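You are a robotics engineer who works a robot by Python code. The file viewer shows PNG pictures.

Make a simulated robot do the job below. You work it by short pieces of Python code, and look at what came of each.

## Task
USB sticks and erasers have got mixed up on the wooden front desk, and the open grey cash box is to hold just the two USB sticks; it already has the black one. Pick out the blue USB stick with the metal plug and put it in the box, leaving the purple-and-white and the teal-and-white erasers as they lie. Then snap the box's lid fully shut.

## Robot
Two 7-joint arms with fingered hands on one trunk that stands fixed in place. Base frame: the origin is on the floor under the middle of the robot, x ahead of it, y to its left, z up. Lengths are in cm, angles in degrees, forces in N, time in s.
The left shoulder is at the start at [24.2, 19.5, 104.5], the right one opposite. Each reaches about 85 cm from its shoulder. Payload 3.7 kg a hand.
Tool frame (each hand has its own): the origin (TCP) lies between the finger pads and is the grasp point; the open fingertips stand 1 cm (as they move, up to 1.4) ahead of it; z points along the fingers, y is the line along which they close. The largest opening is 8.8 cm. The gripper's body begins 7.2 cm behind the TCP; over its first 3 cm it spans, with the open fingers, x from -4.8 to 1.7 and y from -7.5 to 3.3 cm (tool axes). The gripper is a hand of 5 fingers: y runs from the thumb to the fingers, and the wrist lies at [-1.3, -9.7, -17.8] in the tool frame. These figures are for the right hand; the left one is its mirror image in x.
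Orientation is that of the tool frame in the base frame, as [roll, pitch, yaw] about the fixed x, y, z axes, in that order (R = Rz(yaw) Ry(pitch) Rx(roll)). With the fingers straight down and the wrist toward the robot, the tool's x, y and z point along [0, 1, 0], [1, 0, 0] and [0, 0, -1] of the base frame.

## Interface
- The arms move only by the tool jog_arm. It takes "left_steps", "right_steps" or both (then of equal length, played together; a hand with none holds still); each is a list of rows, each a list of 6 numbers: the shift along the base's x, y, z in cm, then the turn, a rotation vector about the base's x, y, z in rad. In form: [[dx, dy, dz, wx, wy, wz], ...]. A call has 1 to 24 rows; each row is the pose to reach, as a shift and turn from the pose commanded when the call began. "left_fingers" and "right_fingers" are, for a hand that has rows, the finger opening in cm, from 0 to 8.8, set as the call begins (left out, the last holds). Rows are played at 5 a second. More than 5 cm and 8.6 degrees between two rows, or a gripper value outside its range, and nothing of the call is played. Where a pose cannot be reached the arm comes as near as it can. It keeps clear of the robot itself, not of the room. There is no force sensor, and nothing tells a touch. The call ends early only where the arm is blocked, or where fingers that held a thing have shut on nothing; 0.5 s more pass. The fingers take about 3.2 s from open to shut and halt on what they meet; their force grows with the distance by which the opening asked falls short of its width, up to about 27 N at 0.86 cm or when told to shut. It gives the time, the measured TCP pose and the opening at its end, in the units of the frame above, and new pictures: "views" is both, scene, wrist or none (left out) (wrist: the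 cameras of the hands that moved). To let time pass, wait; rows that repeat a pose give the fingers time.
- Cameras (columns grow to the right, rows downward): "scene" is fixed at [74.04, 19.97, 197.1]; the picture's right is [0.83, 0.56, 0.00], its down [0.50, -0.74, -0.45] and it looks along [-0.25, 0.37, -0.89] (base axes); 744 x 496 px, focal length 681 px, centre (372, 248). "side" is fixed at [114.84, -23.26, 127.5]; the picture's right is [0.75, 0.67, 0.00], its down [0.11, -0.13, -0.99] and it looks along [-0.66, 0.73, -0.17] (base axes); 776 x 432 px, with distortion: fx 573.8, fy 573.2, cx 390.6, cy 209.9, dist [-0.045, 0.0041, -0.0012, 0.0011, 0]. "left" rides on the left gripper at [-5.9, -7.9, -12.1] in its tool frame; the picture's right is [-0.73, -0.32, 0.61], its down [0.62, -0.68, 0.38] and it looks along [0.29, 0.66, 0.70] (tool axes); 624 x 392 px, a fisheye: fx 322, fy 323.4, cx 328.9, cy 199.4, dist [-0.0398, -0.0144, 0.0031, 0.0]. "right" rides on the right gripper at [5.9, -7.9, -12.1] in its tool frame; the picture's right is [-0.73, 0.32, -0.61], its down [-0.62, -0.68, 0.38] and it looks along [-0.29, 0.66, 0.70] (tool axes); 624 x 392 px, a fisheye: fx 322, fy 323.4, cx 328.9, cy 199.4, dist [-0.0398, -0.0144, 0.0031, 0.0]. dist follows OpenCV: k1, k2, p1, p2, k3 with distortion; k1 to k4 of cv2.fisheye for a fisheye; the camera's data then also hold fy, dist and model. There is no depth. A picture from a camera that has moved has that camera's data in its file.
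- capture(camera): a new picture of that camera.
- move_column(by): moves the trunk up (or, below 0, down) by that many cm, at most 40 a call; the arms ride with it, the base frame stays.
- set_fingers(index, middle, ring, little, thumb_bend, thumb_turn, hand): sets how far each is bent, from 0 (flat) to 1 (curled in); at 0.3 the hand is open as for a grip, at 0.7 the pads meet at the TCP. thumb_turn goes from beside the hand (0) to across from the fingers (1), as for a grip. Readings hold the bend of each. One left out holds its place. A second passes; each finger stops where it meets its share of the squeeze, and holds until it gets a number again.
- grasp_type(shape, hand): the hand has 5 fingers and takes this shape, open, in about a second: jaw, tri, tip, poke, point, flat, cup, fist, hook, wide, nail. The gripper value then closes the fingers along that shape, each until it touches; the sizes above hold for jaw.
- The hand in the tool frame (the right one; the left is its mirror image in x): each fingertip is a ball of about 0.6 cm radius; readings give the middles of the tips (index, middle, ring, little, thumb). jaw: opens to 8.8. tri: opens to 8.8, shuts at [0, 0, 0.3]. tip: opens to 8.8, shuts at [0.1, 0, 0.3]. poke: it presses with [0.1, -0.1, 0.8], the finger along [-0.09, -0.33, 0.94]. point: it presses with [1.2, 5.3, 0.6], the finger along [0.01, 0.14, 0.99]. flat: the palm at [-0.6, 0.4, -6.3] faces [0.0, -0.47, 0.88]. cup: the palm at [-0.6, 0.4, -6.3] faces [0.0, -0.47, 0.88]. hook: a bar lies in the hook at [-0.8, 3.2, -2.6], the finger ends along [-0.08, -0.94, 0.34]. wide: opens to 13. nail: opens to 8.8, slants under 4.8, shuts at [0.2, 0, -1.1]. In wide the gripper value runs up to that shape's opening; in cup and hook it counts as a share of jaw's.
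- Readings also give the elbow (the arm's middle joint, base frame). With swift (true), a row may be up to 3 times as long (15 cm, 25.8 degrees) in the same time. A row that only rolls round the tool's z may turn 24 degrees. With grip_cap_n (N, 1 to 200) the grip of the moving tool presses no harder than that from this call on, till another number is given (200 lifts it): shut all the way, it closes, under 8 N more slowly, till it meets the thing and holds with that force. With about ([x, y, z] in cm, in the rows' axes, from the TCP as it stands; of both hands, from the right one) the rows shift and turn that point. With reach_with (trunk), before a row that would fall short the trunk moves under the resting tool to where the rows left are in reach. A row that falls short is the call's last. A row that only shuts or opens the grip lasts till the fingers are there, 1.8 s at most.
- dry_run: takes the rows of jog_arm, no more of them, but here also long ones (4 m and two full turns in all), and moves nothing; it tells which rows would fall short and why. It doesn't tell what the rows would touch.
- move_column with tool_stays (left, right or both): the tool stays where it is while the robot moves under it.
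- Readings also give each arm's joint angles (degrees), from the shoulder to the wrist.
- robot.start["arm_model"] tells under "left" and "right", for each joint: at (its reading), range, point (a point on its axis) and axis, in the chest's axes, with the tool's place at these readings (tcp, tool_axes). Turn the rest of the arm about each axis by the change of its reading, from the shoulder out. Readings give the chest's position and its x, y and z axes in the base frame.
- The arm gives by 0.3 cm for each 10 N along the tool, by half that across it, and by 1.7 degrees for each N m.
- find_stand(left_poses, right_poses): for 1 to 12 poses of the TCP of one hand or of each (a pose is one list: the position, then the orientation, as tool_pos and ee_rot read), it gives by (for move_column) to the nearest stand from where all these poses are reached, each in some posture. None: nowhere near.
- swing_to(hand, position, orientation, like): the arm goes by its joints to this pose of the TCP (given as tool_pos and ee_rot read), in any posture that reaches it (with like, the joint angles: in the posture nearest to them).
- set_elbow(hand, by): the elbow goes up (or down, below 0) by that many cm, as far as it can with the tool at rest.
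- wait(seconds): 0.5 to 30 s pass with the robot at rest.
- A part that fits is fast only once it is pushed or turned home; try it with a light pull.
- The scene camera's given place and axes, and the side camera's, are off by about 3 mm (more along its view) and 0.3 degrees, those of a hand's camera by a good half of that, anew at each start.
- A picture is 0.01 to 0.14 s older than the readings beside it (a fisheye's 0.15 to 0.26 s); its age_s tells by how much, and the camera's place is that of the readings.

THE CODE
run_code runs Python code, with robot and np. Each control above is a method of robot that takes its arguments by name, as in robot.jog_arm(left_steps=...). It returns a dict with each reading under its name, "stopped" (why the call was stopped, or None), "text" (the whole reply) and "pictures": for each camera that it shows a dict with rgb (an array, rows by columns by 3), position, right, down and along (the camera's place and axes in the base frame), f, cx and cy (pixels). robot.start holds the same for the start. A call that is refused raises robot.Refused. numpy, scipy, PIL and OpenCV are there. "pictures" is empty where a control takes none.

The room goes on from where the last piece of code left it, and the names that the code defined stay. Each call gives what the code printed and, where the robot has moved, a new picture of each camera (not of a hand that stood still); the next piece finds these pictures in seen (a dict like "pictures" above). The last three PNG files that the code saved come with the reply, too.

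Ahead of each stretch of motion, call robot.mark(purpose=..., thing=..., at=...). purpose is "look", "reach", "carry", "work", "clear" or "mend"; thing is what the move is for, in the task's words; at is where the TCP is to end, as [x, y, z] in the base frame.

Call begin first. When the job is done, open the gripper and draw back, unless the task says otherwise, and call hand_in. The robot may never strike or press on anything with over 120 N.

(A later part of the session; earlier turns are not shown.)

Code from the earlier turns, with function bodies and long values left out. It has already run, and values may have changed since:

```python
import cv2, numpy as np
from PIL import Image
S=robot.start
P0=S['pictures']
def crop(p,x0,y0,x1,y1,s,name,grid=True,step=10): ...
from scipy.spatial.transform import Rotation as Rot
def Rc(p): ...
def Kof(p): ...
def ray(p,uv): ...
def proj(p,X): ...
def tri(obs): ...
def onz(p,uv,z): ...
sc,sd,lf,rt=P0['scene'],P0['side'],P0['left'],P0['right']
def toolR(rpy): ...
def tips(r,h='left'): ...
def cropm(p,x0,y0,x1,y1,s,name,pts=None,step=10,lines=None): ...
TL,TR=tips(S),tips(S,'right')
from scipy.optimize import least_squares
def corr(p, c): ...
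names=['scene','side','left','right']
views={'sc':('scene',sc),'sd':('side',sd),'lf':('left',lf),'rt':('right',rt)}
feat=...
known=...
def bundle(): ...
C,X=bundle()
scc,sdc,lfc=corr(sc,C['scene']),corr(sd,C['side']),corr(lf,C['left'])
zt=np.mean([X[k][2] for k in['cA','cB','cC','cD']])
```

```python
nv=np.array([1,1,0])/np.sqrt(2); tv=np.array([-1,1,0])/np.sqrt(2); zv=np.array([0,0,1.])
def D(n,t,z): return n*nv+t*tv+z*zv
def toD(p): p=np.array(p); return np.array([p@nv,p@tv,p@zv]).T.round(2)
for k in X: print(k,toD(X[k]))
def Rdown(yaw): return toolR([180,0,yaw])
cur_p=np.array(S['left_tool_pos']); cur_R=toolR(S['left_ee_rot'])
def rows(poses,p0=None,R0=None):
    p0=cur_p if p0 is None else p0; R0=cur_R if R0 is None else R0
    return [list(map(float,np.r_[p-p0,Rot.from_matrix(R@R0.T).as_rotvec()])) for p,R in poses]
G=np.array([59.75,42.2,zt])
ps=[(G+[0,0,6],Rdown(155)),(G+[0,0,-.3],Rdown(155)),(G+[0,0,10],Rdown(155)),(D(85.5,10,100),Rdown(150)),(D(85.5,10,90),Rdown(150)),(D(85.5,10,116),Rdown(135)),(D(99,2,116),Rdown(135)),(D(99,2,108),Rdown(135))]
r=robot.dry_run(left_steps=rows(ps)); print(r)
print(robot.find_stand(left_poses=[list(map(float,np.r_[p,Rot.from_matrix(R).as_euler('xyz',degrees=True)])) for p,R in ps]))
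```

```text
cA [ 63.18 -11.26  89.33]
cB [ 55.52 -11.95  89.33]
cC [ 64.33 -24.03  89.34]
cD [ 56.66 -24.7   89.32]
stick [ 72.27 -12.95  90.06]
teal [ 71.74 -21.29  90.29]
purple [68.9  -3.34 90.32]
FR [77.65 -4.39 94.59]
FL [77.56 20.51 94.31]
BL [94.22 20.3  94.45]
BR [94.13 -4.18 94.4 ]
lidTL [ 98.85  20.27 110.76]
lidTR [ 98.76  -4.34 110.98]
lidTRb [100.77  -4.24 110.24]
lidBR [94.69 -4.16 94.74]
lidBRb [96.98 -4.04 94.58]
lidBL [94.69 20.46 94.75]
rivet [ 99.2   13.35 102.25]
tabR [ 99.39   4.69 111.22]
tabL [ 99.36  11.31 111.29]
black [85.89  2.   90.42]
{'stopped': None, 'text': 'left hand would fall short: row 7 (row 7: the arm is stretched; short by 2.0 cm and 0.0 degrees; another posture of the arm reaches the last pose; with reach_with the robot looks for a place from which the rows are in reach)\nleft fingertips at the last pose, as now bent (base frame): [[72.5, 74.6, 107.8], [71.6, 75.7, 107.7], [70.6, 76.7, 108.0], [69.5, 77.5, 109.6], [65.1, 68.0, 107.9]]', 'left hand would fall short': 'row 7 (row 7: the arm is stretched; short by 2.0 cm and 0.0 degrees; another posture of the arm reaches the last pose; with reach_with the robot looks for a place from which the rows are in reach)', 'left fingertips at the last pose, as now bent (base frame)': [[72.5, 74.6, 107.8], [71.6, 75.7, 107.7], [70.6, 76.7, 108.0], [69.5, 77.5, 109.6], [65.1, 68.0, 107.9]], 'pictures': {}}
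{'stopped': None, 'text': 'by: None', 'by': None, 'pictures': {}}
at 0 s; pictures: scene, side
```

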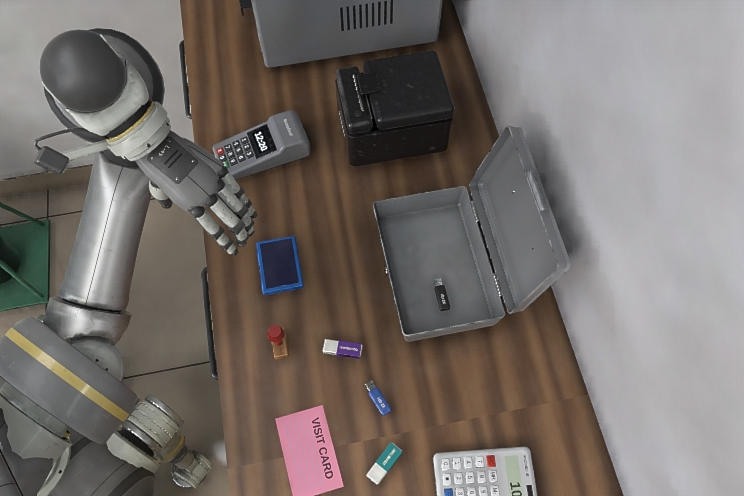

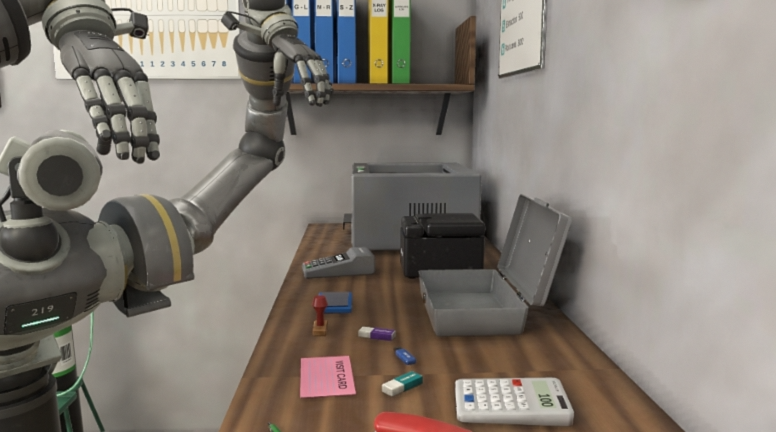

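```python
from scipy.spatial.transform import Slerp
from scipy.interpolate import PchipInterpolator
def plan(wps,vmax=4.0,wmax=7.0,p0=None,R0=None,nmin=2):
    p0=cur_p if p0 is None else p0; R0=cur_R if R0 is None else R0
    Ps=np.array([p0]+[w[0] for w in wps]); Rs=[R0]+[w[1] for w in wps]
    rv=np.array([Rot.from_matrix(R@R0.T).as_rotvec() for R in Rs])
    seg=np.maximum(np.linalg.norm(np.diff(Ps,axis=0),axis=1)/vmax,np.degrees(np.linalg.norm(np.diff(rv,axis=0),axis=1))/wmax)+1e-6
    s=np.r_[0,np.cumsum(seg)]; F=PchipInterpolator(s,np.c_[Ps,rv])
    for N in range(nmin,200):
        u=np.arange(N)+.5; a=min(2.5,N/2); v=np.minimum(1,np.minimum(u,N-u)/a); ss=np.r_[0,np.cumsum(v)]/v.sum()*s[-1]
        Q=F(ss); d=np.diff(Q,axis=0)
        if np.linalg.norm(d[:,:3],axis=1).max()<=vmax and np.degrees(np.linalg.norm(d[:,3:],axis=1)).max()<=wmax: break
    return [(q[:3],Rot.from_rotvec(q[3:]).as_matrix()@R0) for q in Q[1:]]
def show(r):
    for k in ['stopped','time_s','left_tool_pos','left_ee_rot','left_gripper_width','left_bend','left_fingertips','left_joint angles','left_elbow','chest position']: print(k,r.get(k))
    print('tips D',toD(tips(r)).tolist())
def go(poses,**kw):
    global cur_p,cur_R,last
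    assert len(poses)<=24,len(poses)
    r=robot.jog_arm(left_steps=rows(poses),**kw); last=r
    cur_p,cur_R=poses[-1]
    print('cmd',cur_p.round(2),'rows',len(poses)); show(r)
    if r['stopped']: print(r['text'])
    return r
pre=G+[0,0,5.0]
ps=plan([(G+[-2.5,-.3,13],Rdown(148)),(pre,Rdown(155))],vmax=4.0)
print(len(ps),robot.dry_run(left_steps=rows(ps))['text'])
robot.mark(purpose='reach',thing='blue USB stick',at=[float(v) for v in G+[0,0,.4]])
r=robot.grasp_type(shape='nail',hand='left'); show(r)
r1=go(ps,left_fingers=2.9)
```

```text
16 every row is in reach
left fingertips at the last pose, as now bent (base frame): [[62.4, 46.5, 94.1], [61.1, 47.2, 94.0], [59.9, 47.8, 94.3], [58.6, 48.2, 95.9], [57.7, 37.8, 94.2]]
stopped None
time_s 0.9
left_tool_pos [37.44, 39.24, 129.43]
left_ee_rot [-180.0, 0.0, 90.0]
left_gripper_width 8.8
left_bend [0.31, 0.9, 0.92, 0.92, 0.33, 0.97]
left_fingertips [[0.02, 4.99, 0.21], [0.82, -0.27, -3.67], [2.07, -0.75, -4.17], [3.13, -0.83, -4.74], [0.08, -4.99, 0.08]]
left_joint angles [78.8, 118.7, 31.3, 94.9, 124.8, -115.1, 20.8]
left_elbow [15.81, 47.82, 120.06]
chest position [22.9, -0.09, 105.76]
tips D [[57.76, -2.24, 129.22], [54.61, 2.04, 133.1], [55.15, 3.27, 133.6], [55.85, 4.07, 134.17], [50.75, 4.86, 129.35]]
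cmd [59.75 42.2  94.33] rows 16
stopped None
time_s 4.6
left_tool_pos [59.87, 42.34, 94.47]
left_ee_rot [-179.9, 0.1, 155.1]
left_gripper_width 2.93
left_bend [0.66, 0.93, 0.95, 0.96, 0.5, 1.0]
left_fingertips [[-0.07, 2.08, -1.06], [0.79, -0.29, -3.95], [2.13, -0.57, -4.58], [3.15, -0.62, -5.2], [-0.14, -2.11, -1.19]]
left_joint angles [36.2, 121.1, 2.3, 125.9, 77.1, -79.1, 108.9]
left_elbow [28.92, 48.07, 121.5]
chest position [22.88, -0.09, 105.79]
tips D [[74.25, -11.74, 95.53], [71.73, -11.74, 98.42], [71.01, -10.58, 99.05], [70.61, -9.64, 99.67], [70.34, -13.25, 95.66]]
at 5 s; pictures: scene, left, side
```

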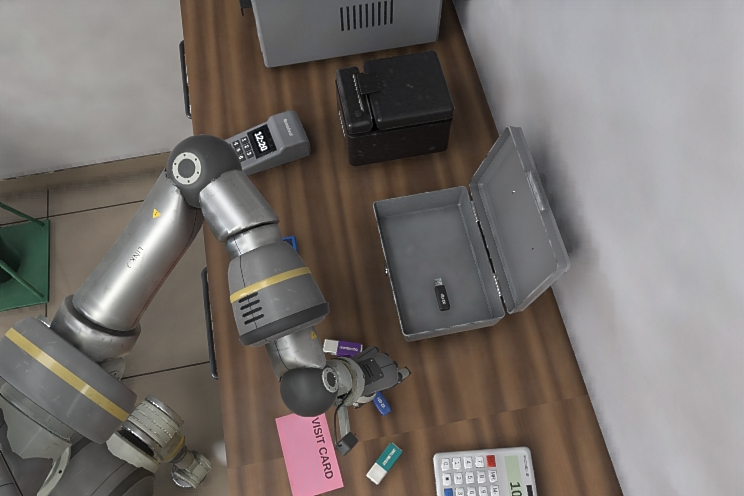

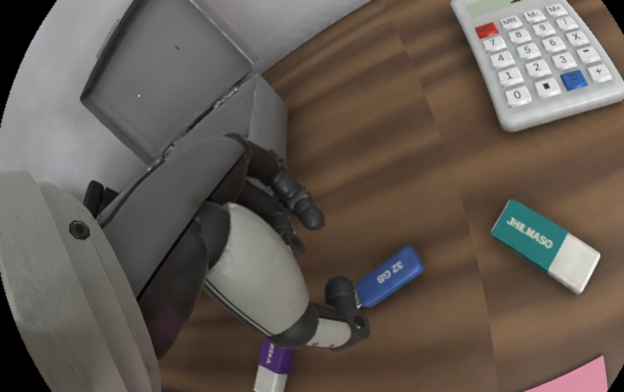

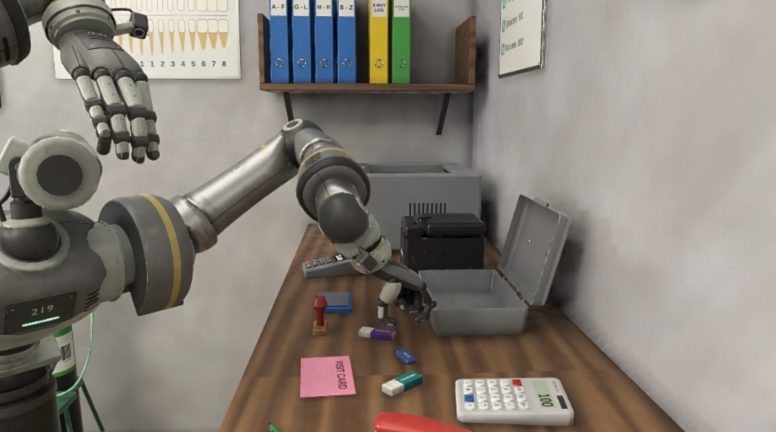

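```python
P1=dict(seen); l1=P1['left']; print({a:b for a,b in l1.items() if a!='rgb'})
rr=robot.capture(camera='left'); print(rr['text']); 
l1c=corr(l1,C['left'])
cropm(l1c,290,195,440,335,7,'a.png',np.vstack([tips(r1)[[0,4]],X['stick']]),step=5)
cropm(l1c,480,190,624,392,5,'b.png',np.vstack([X['teal'],X['cC']]),step=5)
cropm(l1c,65,0,305,190,5,'c.png',np.vstack([X[k] for k in ['lidTL','lidBL','lidBR','BR','rivet','tabL','tabR']]),step=10)
print(proj(l1c,[X[k] for k in ['stick','teal','cC','rivet']]))
```

```text
{'position': array([ 61.76,  32.67, 106.4 ]), 'right': array([ 0.5218, -0.5987, -0.6076]), 'down': array([-0.853 , -0.3558, -0.3819]), 'along': array([ 0.0126,  0.7176, -0.6964]), 'f': 322.0, 'cx': 328.9, 'cy': 199.4, 'fy': 323.4, 'dist': array([-0.0398, -0.0144,  0.0031,  0.    ]), 'model': 'fisheye', 'age_s': 0.22}
taken
[[388.20819036 271.01022251]
 [528.23809618 231.82727197]
 [601.83846811 353.36679373]
 [139.63604648  95.27186721]]
at 5 s; pictures: a.png, b.png, c.png
```

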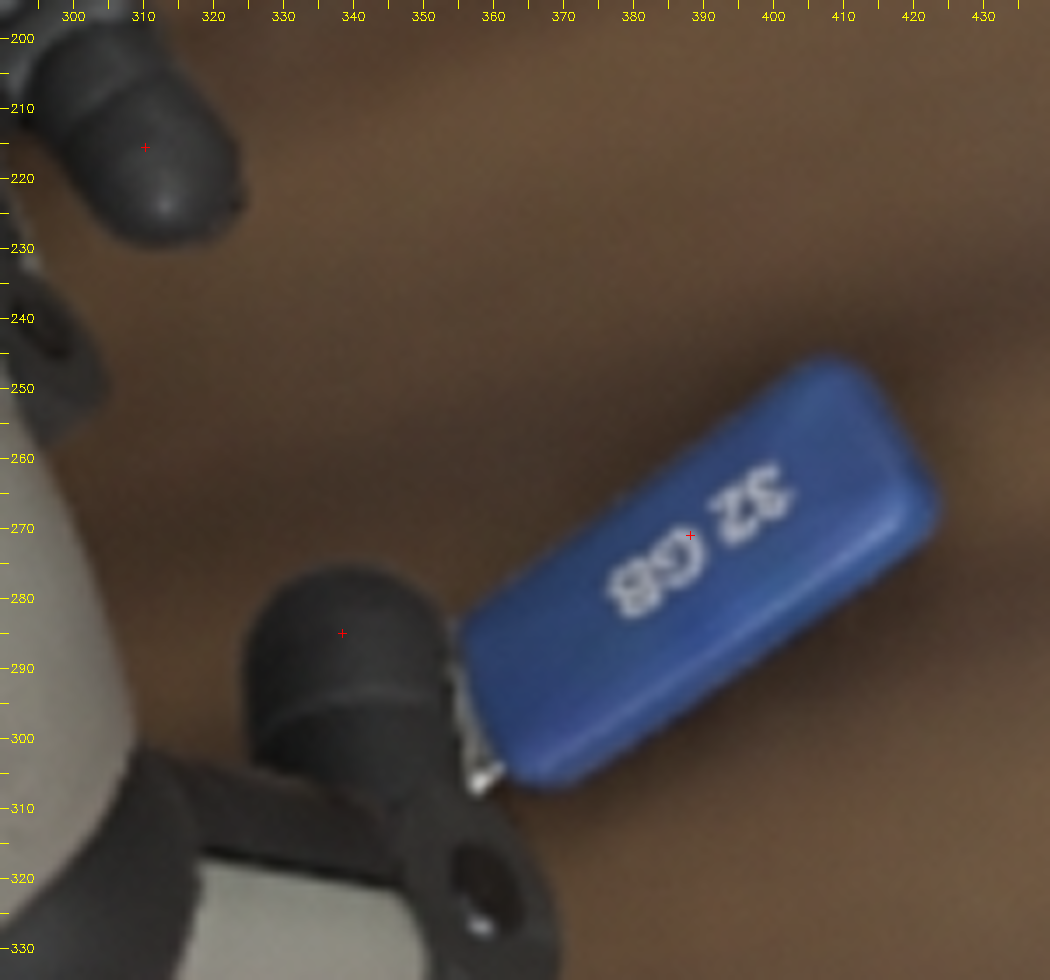

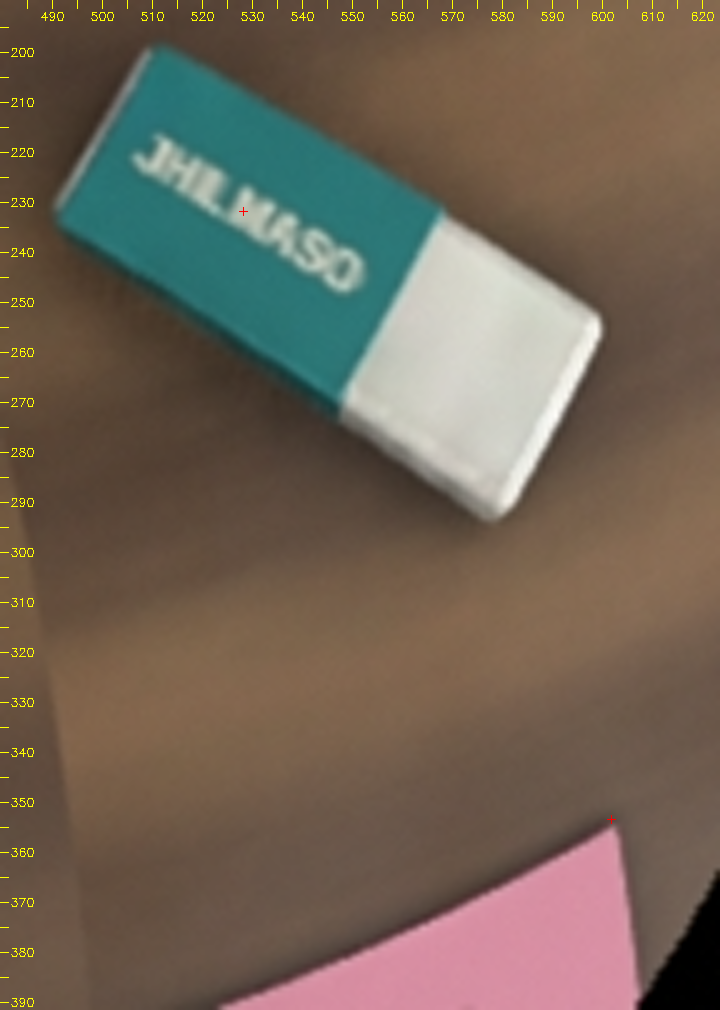

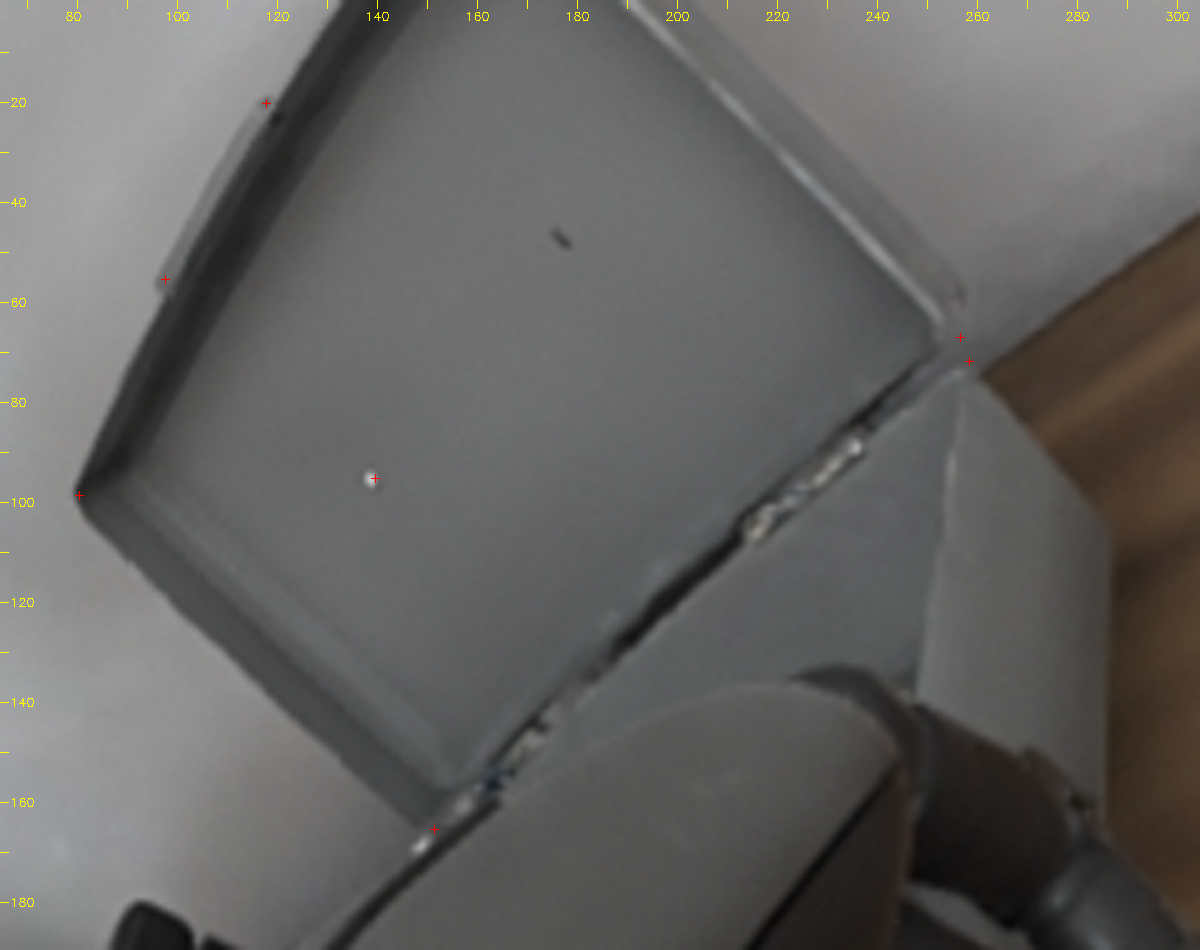

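```python
views['l1']=('left',l1)
feat['stick']['l1']=(389.6,271.6); feat['teal']['l1']=(529,231.8); feat['cC']['l1']=(602.8,354.2); feat['rivet']['l1']=(138.7,95.4); feat['lidTL']['l1']=(79.5,99)
feat['rivet2']={'sc':(532.2,248.2),'l1':(176.8,47.2)}
T1=tips(r1)
known+= [('l1',T1[0],(311,217)),('l1',T1[4],(339,288.5))]
C,X=bundle()
scc,sdc,lfc,l1c=corr(sc,C['scene']),corr(sd,C['side']),corr(lf,C['left']),corr(l1,C['left'])
zt=np.mean([X[k][2] for k in['cA','cB','cC','cD']]);print(zt)
def boxlines(c,ang,L,W,z0,z1):
    a=np.radians(ang); u=np.array([np.cos(a),np.sin(a),0]); w=np.array([-np.sin(a),np.cos(a),0]); out=[]
    for z in (z0,z1):
        out.append(np.array([np.r_[c[:2],z]+i*u*L/2+j*w*W/2 for i,j in [(1,1),(1,-1),(-1,-1),(-1,1),(1,1)]]))
    return out
Ls=boxlines(np.array([60.05,42.05]),-25,4.5,1.7,zt,zt+.72)
cropm(l1c,330,225,440,325,8,'a.png',None,step=5,lines=Ls)
cropm(scc,355,370,400,425,14,'b.png',None,step=5,lines=Ls)
s1=corr(P1['side'],C['side'])
cropm(s1,350,270,450,375,9,'c.png',T1,step=5,lines=Ls)
print('wall',toD(onz(l1c,(262,73),zt)),toD(onz(l1c,(304,43),zt)))
```

```text
cost 15.527388618470189 96
scene [-0.32  0.15  0.71] [-0.15 -0.11  0.08]
side [ 0.13 -0.16  0.08] [ 0.11  0.09 -0.29]
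left [ 0.09 -0.08 -0.09] [-0.19  0.03 -0.02]
right [0.1  0.1  0.03] [-0.04  0.07 -0.05]
cA [52.7  36.72 89.38] [0.06 0.07 0.11]
cB [47.78 30.81 89.38] [0.07 0.07 0.1 ]
cC [62.53 28.5  89.38] [0.05 0.06 0.1 ]
cD [57.59 22.62 89.37] [0.07 0.07 0.11]
stick [60.34 41.92 90.11] [0.05 0.07 0.11]
teal [65.84 35.7  90.35] [0.05 0.06 0.11]
purple [51.14 46.35 90.38] [0.06 0.08 0.12]
FR [58.07 51.78 94.68] [0.12 0.14 0.19]
FL [40.43 69.29 94.42] [0.14 0.21 0.24]
BL [52.33 80.89 94.58] [0.15 0.24 0.25]
BR [69.55 63.58 94.5 ] [0.14 0.22 0.24]
lidTL [ 55.6   84.13 110.88] [0.12 0.21 0.16]
lidTR [ 72.92  66.74 111.07] [0.13 0.21 0.21]
lidTRb [ 74.26  68.23 110.34] [0.13 0.22 0.21]
lidBR [69.94 63.98 94.84] [0.14 0.22 0.24]
lidBRb [71.46 65.68 94.68] [0.14 0.23 0.25]
lidBL [52.56 81.34 94.88] [0.15 0.24 0.24]
rivet [ 60.74  79.49 102.39] [0.08 0.13 0.12]
tabR [ 66.98  73.55 111.32] [0.14 0.24 0.23]
tabL [ 62.29  78.19 111.39] [0.16 0.26 0.24]
black [59.37 62.1  90.53] [0.15 0.23 0.42]
rivet2 [ 68.1   72.23 102.3 ] [0.08 0.13 0.12]
89.37599191040614
wall [104.56   1.82  89.38] [104.27  -6.1   89.38]
at 5 s; pictures: a.png, b.png, c.png
```

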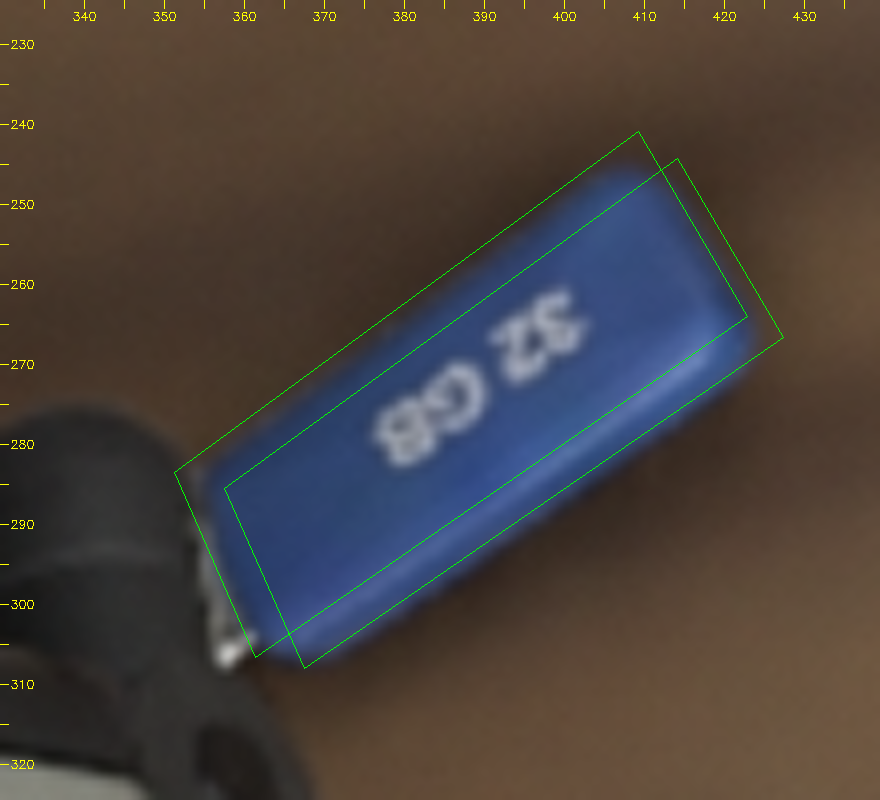

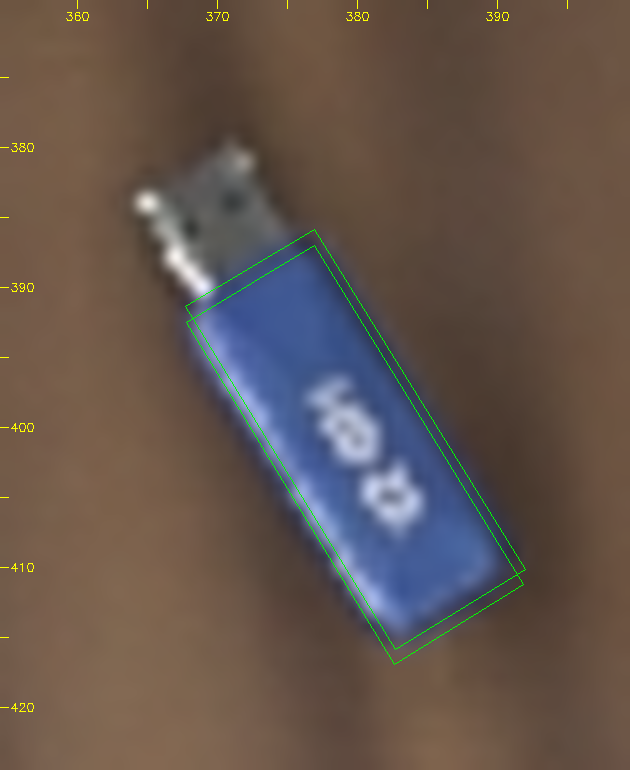

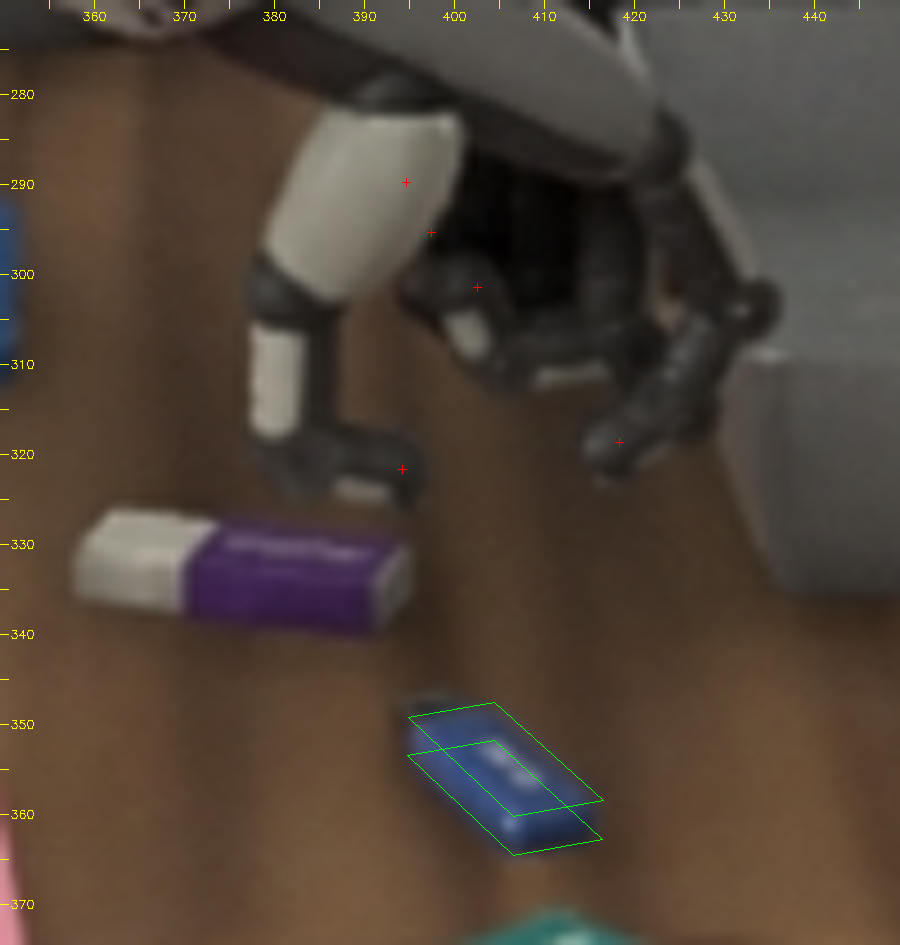

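```python
gp=np.array([59.58,42.11,88.68])
robot.mark(purpose='reach',thing='blue USB stick',at=[float(v) for v in gp])
R=Rdown(155)
r2=go([(gp+[0.1,0.05,4.4],R),(gp+[0,0,2.6],R),(gp+[0,0,1.2],R),(gp+[0,0,.4],R),(gp,R)],views='both')
print(r2['pictures'].keys())
l2c=corr(r2['pictures']['left'],C['left'])
cropm(l2c,270,185,410,335,7,'a.png',tips(r2)[[0,4]],step=5,lines=Ls)
s2=corr(robot.capture(camera='side')['pictures']['side'],C['side'])
cropm(s2,360,310,450,380,11,'b.png',tips(r2),step=5)
```

```text
cmd [59.58 42.11 88.68] rows 5
stopped None
time_s 6.1
left_tool_pos [59.63, 42.2, 88.58]
left_ee_rot [-179.9, 0.1, 155.0]
left_gripper_width 2.93
left_bend [0.66, 0.93, 0.95, 0.96, 0.5, 1.0]
left_fingertips [[-0.07, 2.08, -1.06], [0.79, -0.29, -3.95], [2.13, -0.57, -4.58], [3.15, -0.62, -5.2], [-0.14, -2.11, -1.19]]
left_joint angles [28.6, 118.2, 1.1, 128.0, 68.6, -76.4, 115.9]
left_elbow [30.8, 48.99, 119.46]
chest position [22.87, -0.09, 105.79]
tips D [[73.98, -11.68, 89.64], [71.47, -11.67, 92.53], [70.75, -10.51, 93.16], [70.35, -9.57, 93.78], [70.07, -13.18, 89.77]]
dict_keys(['scene', 'left'])
at 6 s; pictures: scene, left, side, a.png, b.png
```

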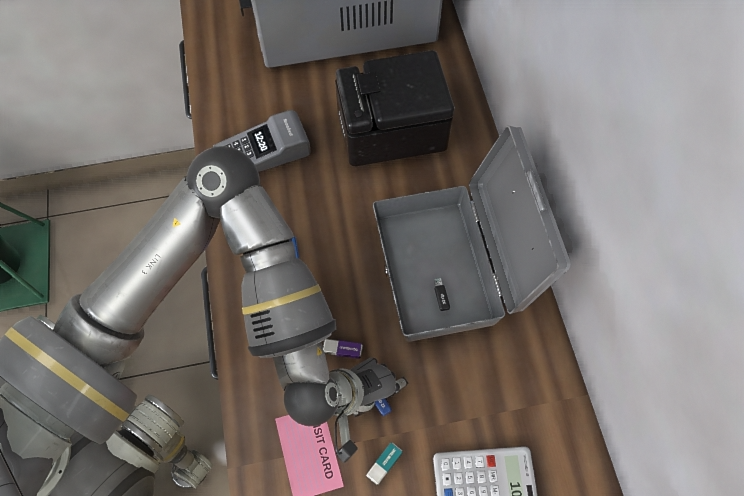

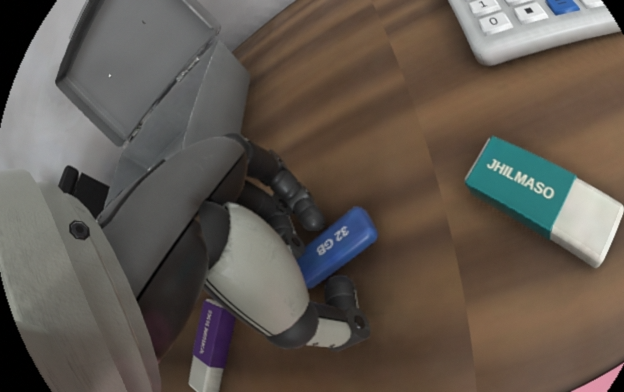

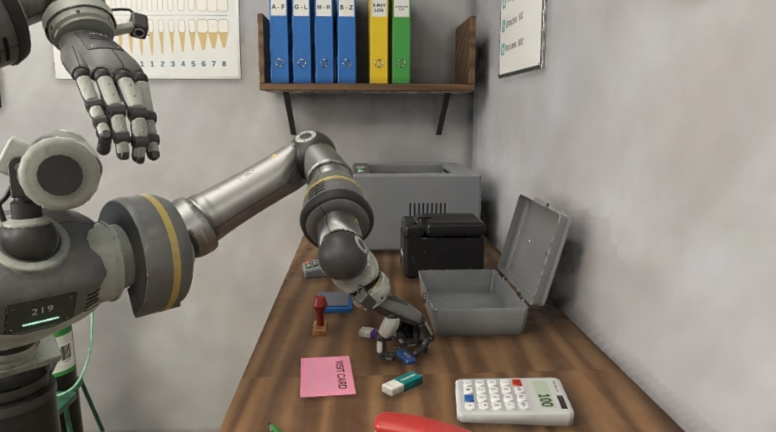

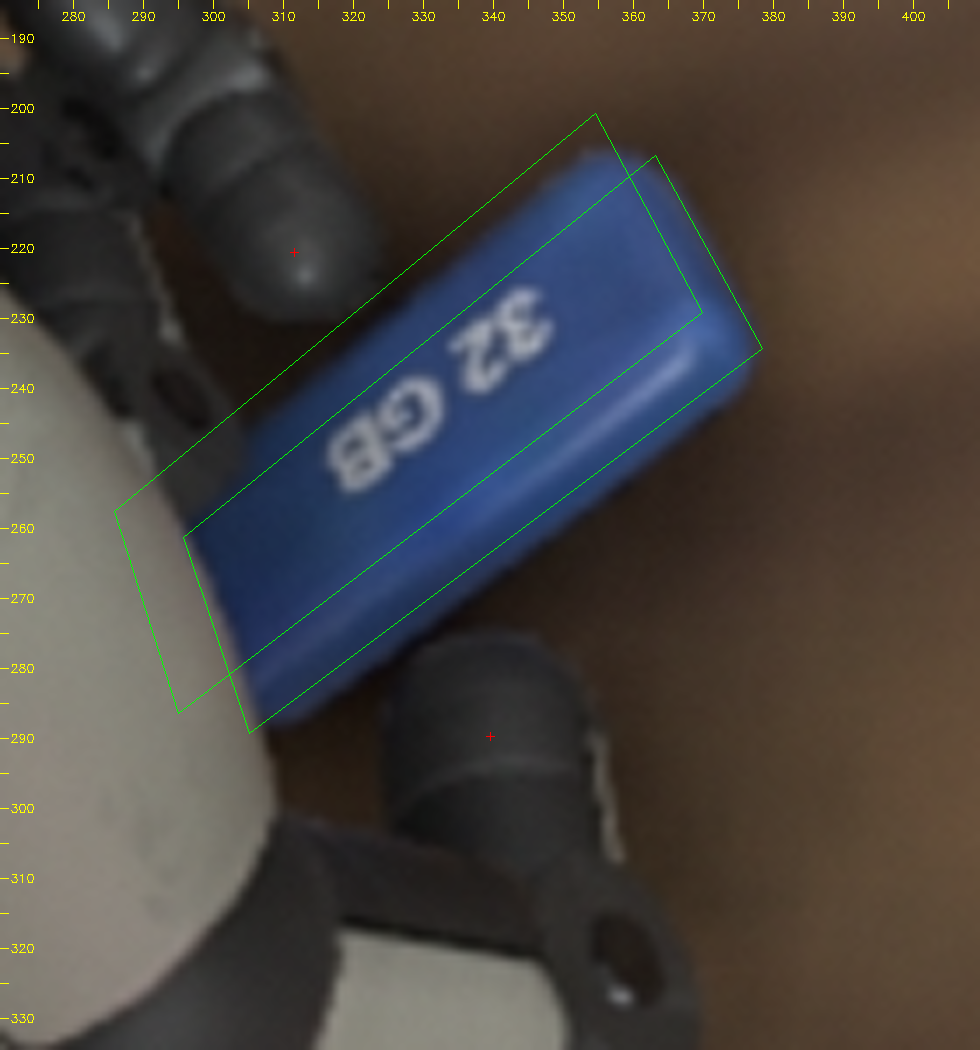

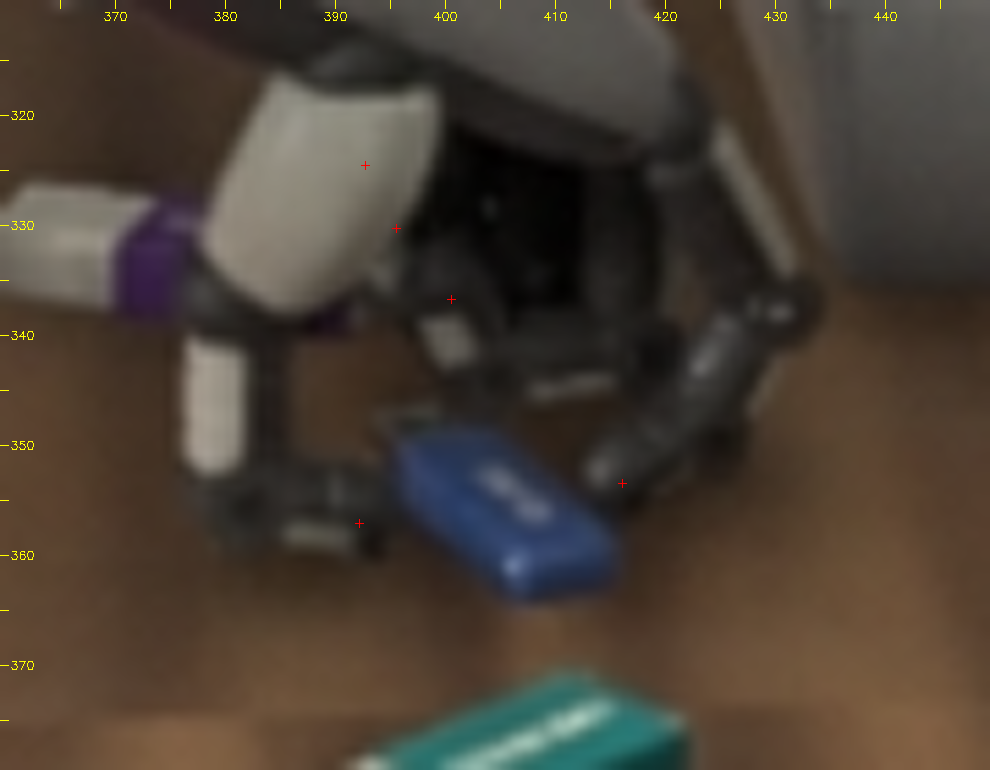

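```python
gp=gp+[0,0,-.22]
r3=go([(gp,R)])
r4=go([(gp,R)],left_fingers=0,grip_cap_n=5,views='wrist')
l4c=corr(r4['pictures']['left'],C['left'])
cropm(l4c,270,185,410,335,7,'a.png',tips(r4)[[0,4]],step=5)
s2=corr(robot.capture(camera='side')['pictures']['side'],C['side'])
cropm(s2,360,310,450,380,11,'b.png',tips(r4),step=5)
```

```text
cmd [59.58 42.11 88.46] rows 1
stopped None
time_s 6.5
left_tool_pos [59.62, 42.17, 88.52]
left_ee_rot [180.0, 0.1, 155.0]
left_gripper_width 2.95
left_bend [0.67, 0.93, 0.95, 0.96, 0.5, 1.0]
left_fingertips [[-0.15, 2.1, -1.07], [0.79, -0.29, -3.95], [2.13, -0.57, -4.58], [3.15, -0.62, -5.2], [-0.14, -2.11, -1.19]]
left_joint angles [28.2, 118.2, 1.2, 128.0, 68.3, -76.4, 116.1]
left_elbow [30.8, 48.99, 119.46]
chest position [22.85, -0.1, 105.8]
tips D [[74.0, -11.76, 89.59], [71.43, -11.69, 92.47], [70.71, -10.52, 93.1], [70.31, -9.58, 93.71], [70.04, -13.19, 89.71]]
cmd [59.58 42.11 88.46] rows 1
stopped None
time_s 8.1
left_tool_pos [59.63, 42.24, 88.54]
left_ee_rot [-179.9, 0.1, 155.0]
left_gripper_width 1.49
left_bend [0.73, 0.96, 0.97, 0.98, 0.5, 1.0]
left_fingertips [[-0.36, 1.25, -1.08], [0.78, -0.27, -4.25], [2.16, -0.61, -4.88], [3.0, -0.65, -5.44], [-0.18, -1.54, -1.19]]
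left_joint angles [28.2, 118.2, 1.1, 128.0, 68.3, -76.3, 116.1]
left_elbow [30.66, 48.62, 119.45]
chest position [22.86, -0.09, 105.79]
tips D [[73.33, -12.2, 89.62], [71.52, -11.65, 92.79], [70.73, -10.46, 93.42], [70.4, -9.69, 93.98], [70.65, -12.99, 89.73]]
at 8 s; pictures: scene, left, side, a.png, b.png
```

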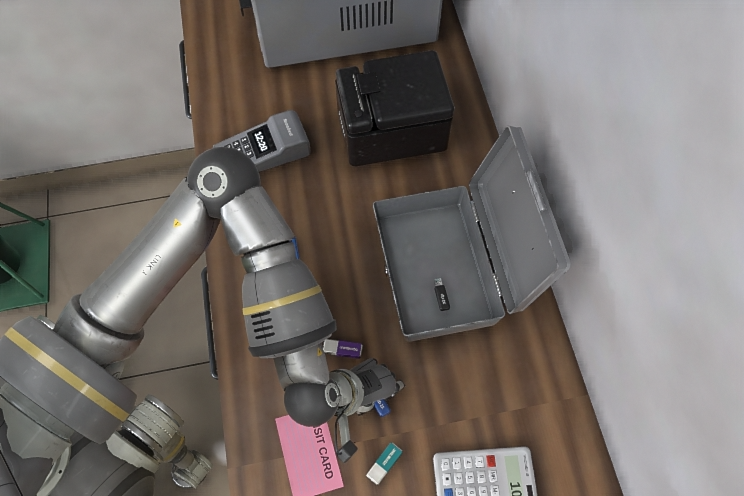

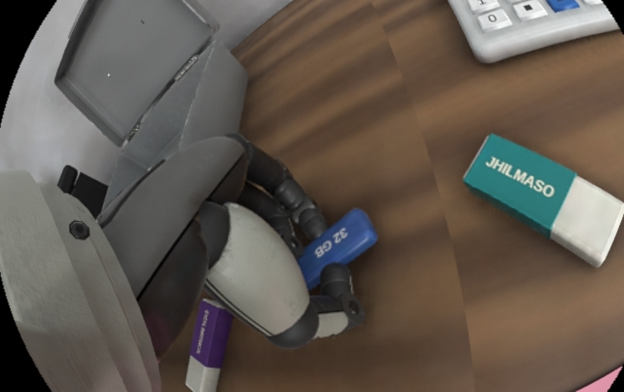

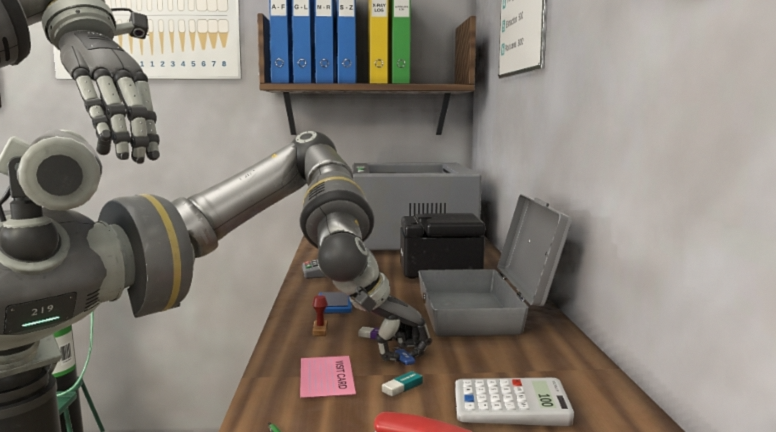

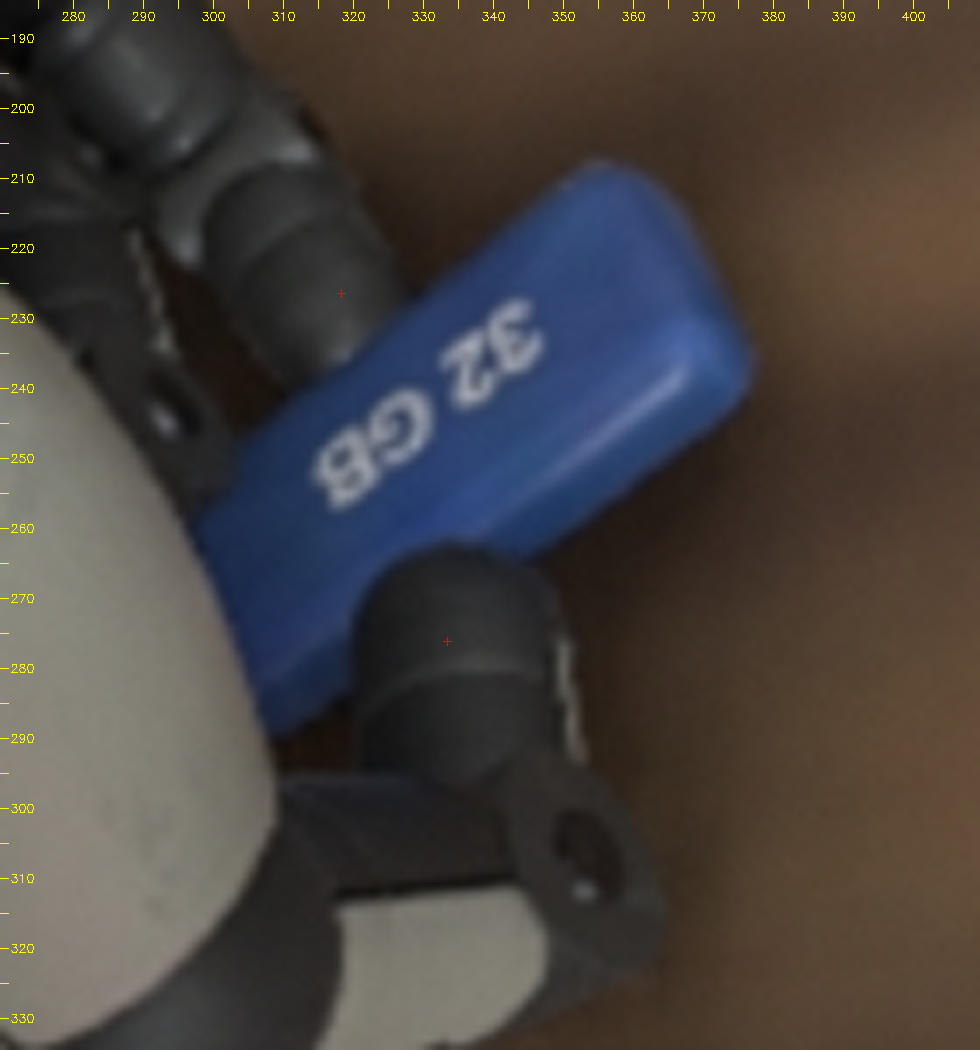

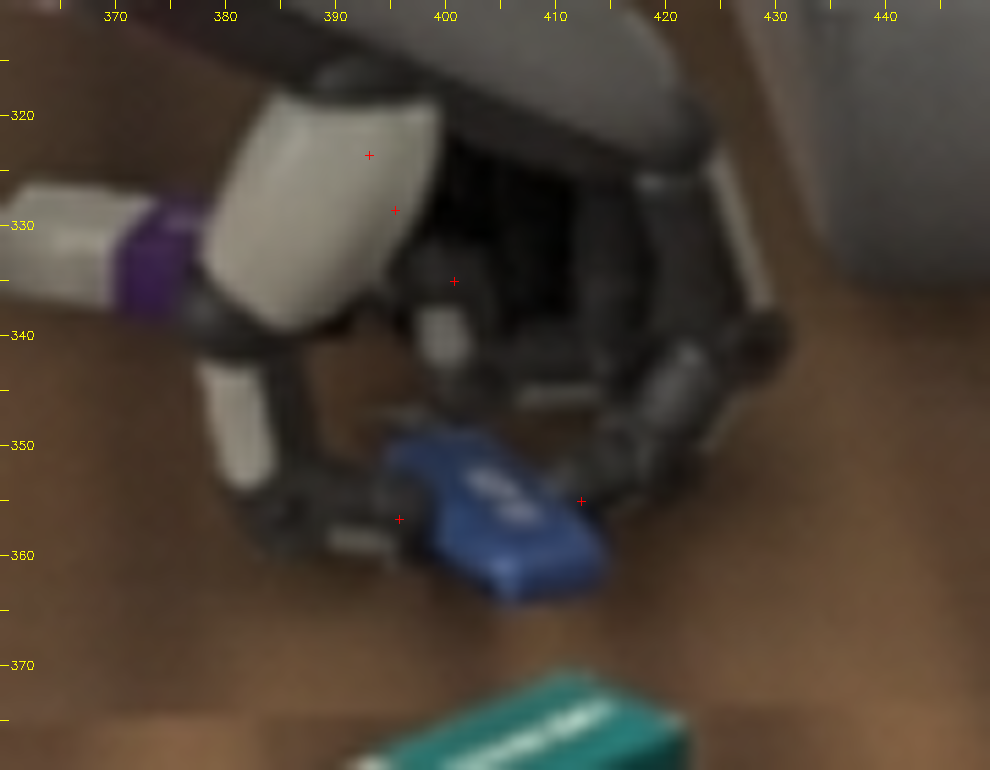

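```python
place=D(86.2,12.3,89.0)
robot.mark(purpose='carry',thing='blue USB stick',at=[float(v) for v in place])
lift=[(gp+[0,0,h],R) for h in (0.8,1.6,2.4)]
rest=plan([(gp+[0,0.6,8.0],Rdown(153)),(D(79.5,0,99.5),Rdown(144)),(D(85.5,11,98.5),Rdown(136)),(D(86.2,12.3,95.5),Rdown(135))],vmax=3.0,p0=lift[-1][0],R0=R)
ps=lift+rest
print(len(ps),[toD(p).tolist() for p,_ in ps]); print(robot.dry_run(left_steps=rows(ps))['text'])
r5=go(ps)
```

```text
21 [[71.91, -12.35, 89.26], [71.91, -12.35, 90.06], [71.91, -12.35, 90.86], [71.91, -12.35, 91.42], [71.96, -12.3, 93.11], [72.16, -12.1, 95.52], [72.46, -11.77, 96.76], [73.17, -10.71, 97.56], [74.26, -8.94, 98.24], [75.59, -6.71, 98.79], [77.03, -4.26, 99.19], [78.43, -1.86, 99.43], [79.65, 0.27, 99.5], [80.86, 2.41, 99.46], [82.11, 4.69, 99.37], [83.32, 6.93, 99.2], [84.4, 8.95, 98.96], [85.27, 10.57, 98.63], [85.86, 11.68, 97.54], [86.13, 12.16, 96.01], [86.2, 12.3, 95.5]]
every row is in reach
left fingertips at the last pose, as now bent (base frame): [[53.4, 70.4, 96.6], [51.6, 70.1, 99.8], [50.4, 70.8, 100.4], [49.8, 71.4, 100.9], [51.4, 68.6, 96.7]]
cmd [52.26 69.65 95.5 ] rows 21
stopped None
time_s 12.7
left_tool_pos [52.3, 69.77, 95.53]
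left_ee_rot [180.0, -0.1, 134.8]
left_gripper_width 1.41
left_bend [0.73, 1.0, 1.0, 1.0, 0.5, 1.0]
left_fingertips [[-0.16, 1.1, -1.11], [0.77, -0.22, -4.79], [2.07, -0.42, -5.44], [3.14, -0.52, -5.78], [-0.18, -1.54, -1.19]]
left_joint angles [83.3, 116.8, -51.5, 90.1, 91.1, -51.3, 31.4]
left_elbow [16.73, 50.41, 115.29]
chest position [22.9, -0.09, 105.76]
tips D [[87.42, 12.19, 96.64], [86.1, 13.12, 100.32], [85.9, 14.42, 100.97], [85.81, 15.48, 101.32], [84.78, 12.18, 96.72]]
at 13 s; pictures: scene, left, side
```

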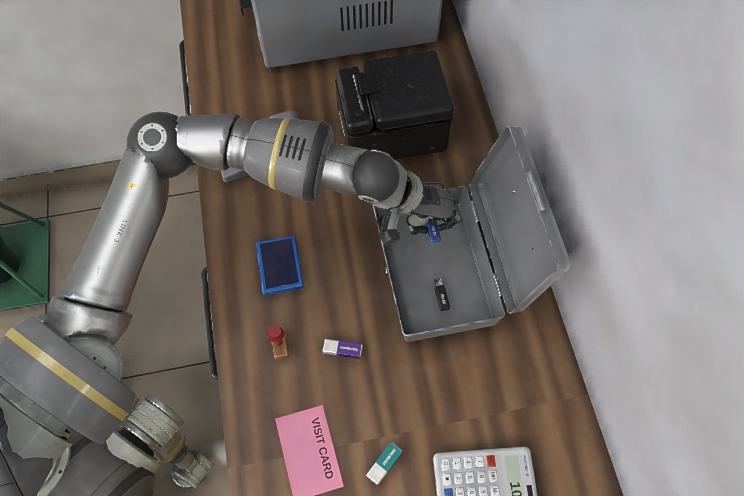

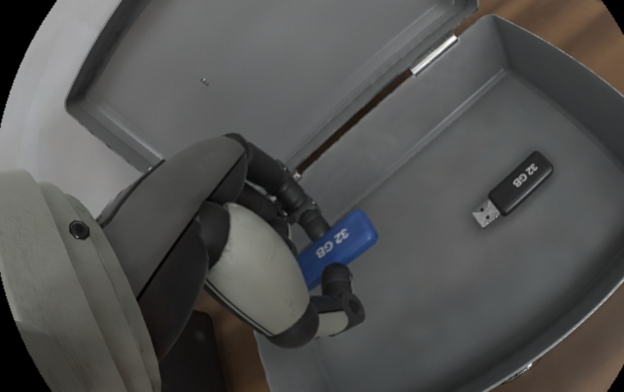

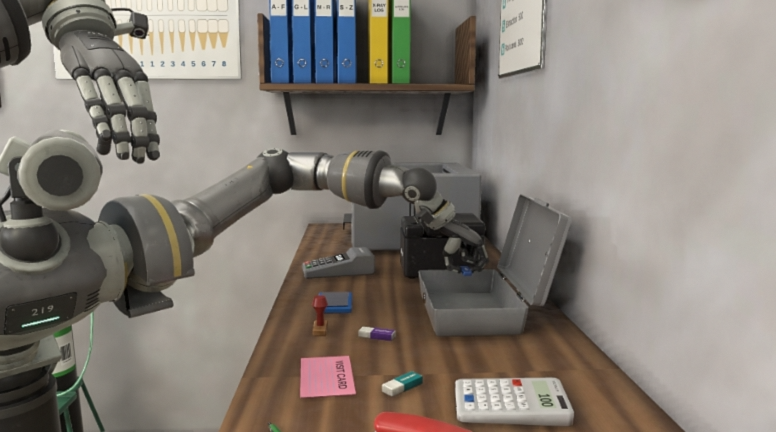

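```python
P5=dict(seen); l5=P5['left']; l5c=corr(l5,C['left'])
cropm(l5c,460,135,570,240,9,'a.png',[X['black']],step=5)
cropm(scc,420,268,465,318,18,'b.png',[X['black']],step=5)
cropm(l5c,0,0,624,392,2,'c.png',[X[k] for k in ['rivet','BR','BL','lidTL','lidBL','lidBR','FR']],step=20)
print(proj(l5c,[X['rivet'],X['BR']]))
```

```text
[[199.79354601  82.78686618]
 [483.88189148  12.40860516]]
at 13 s; pictures: a.png, b.png, c.png
```

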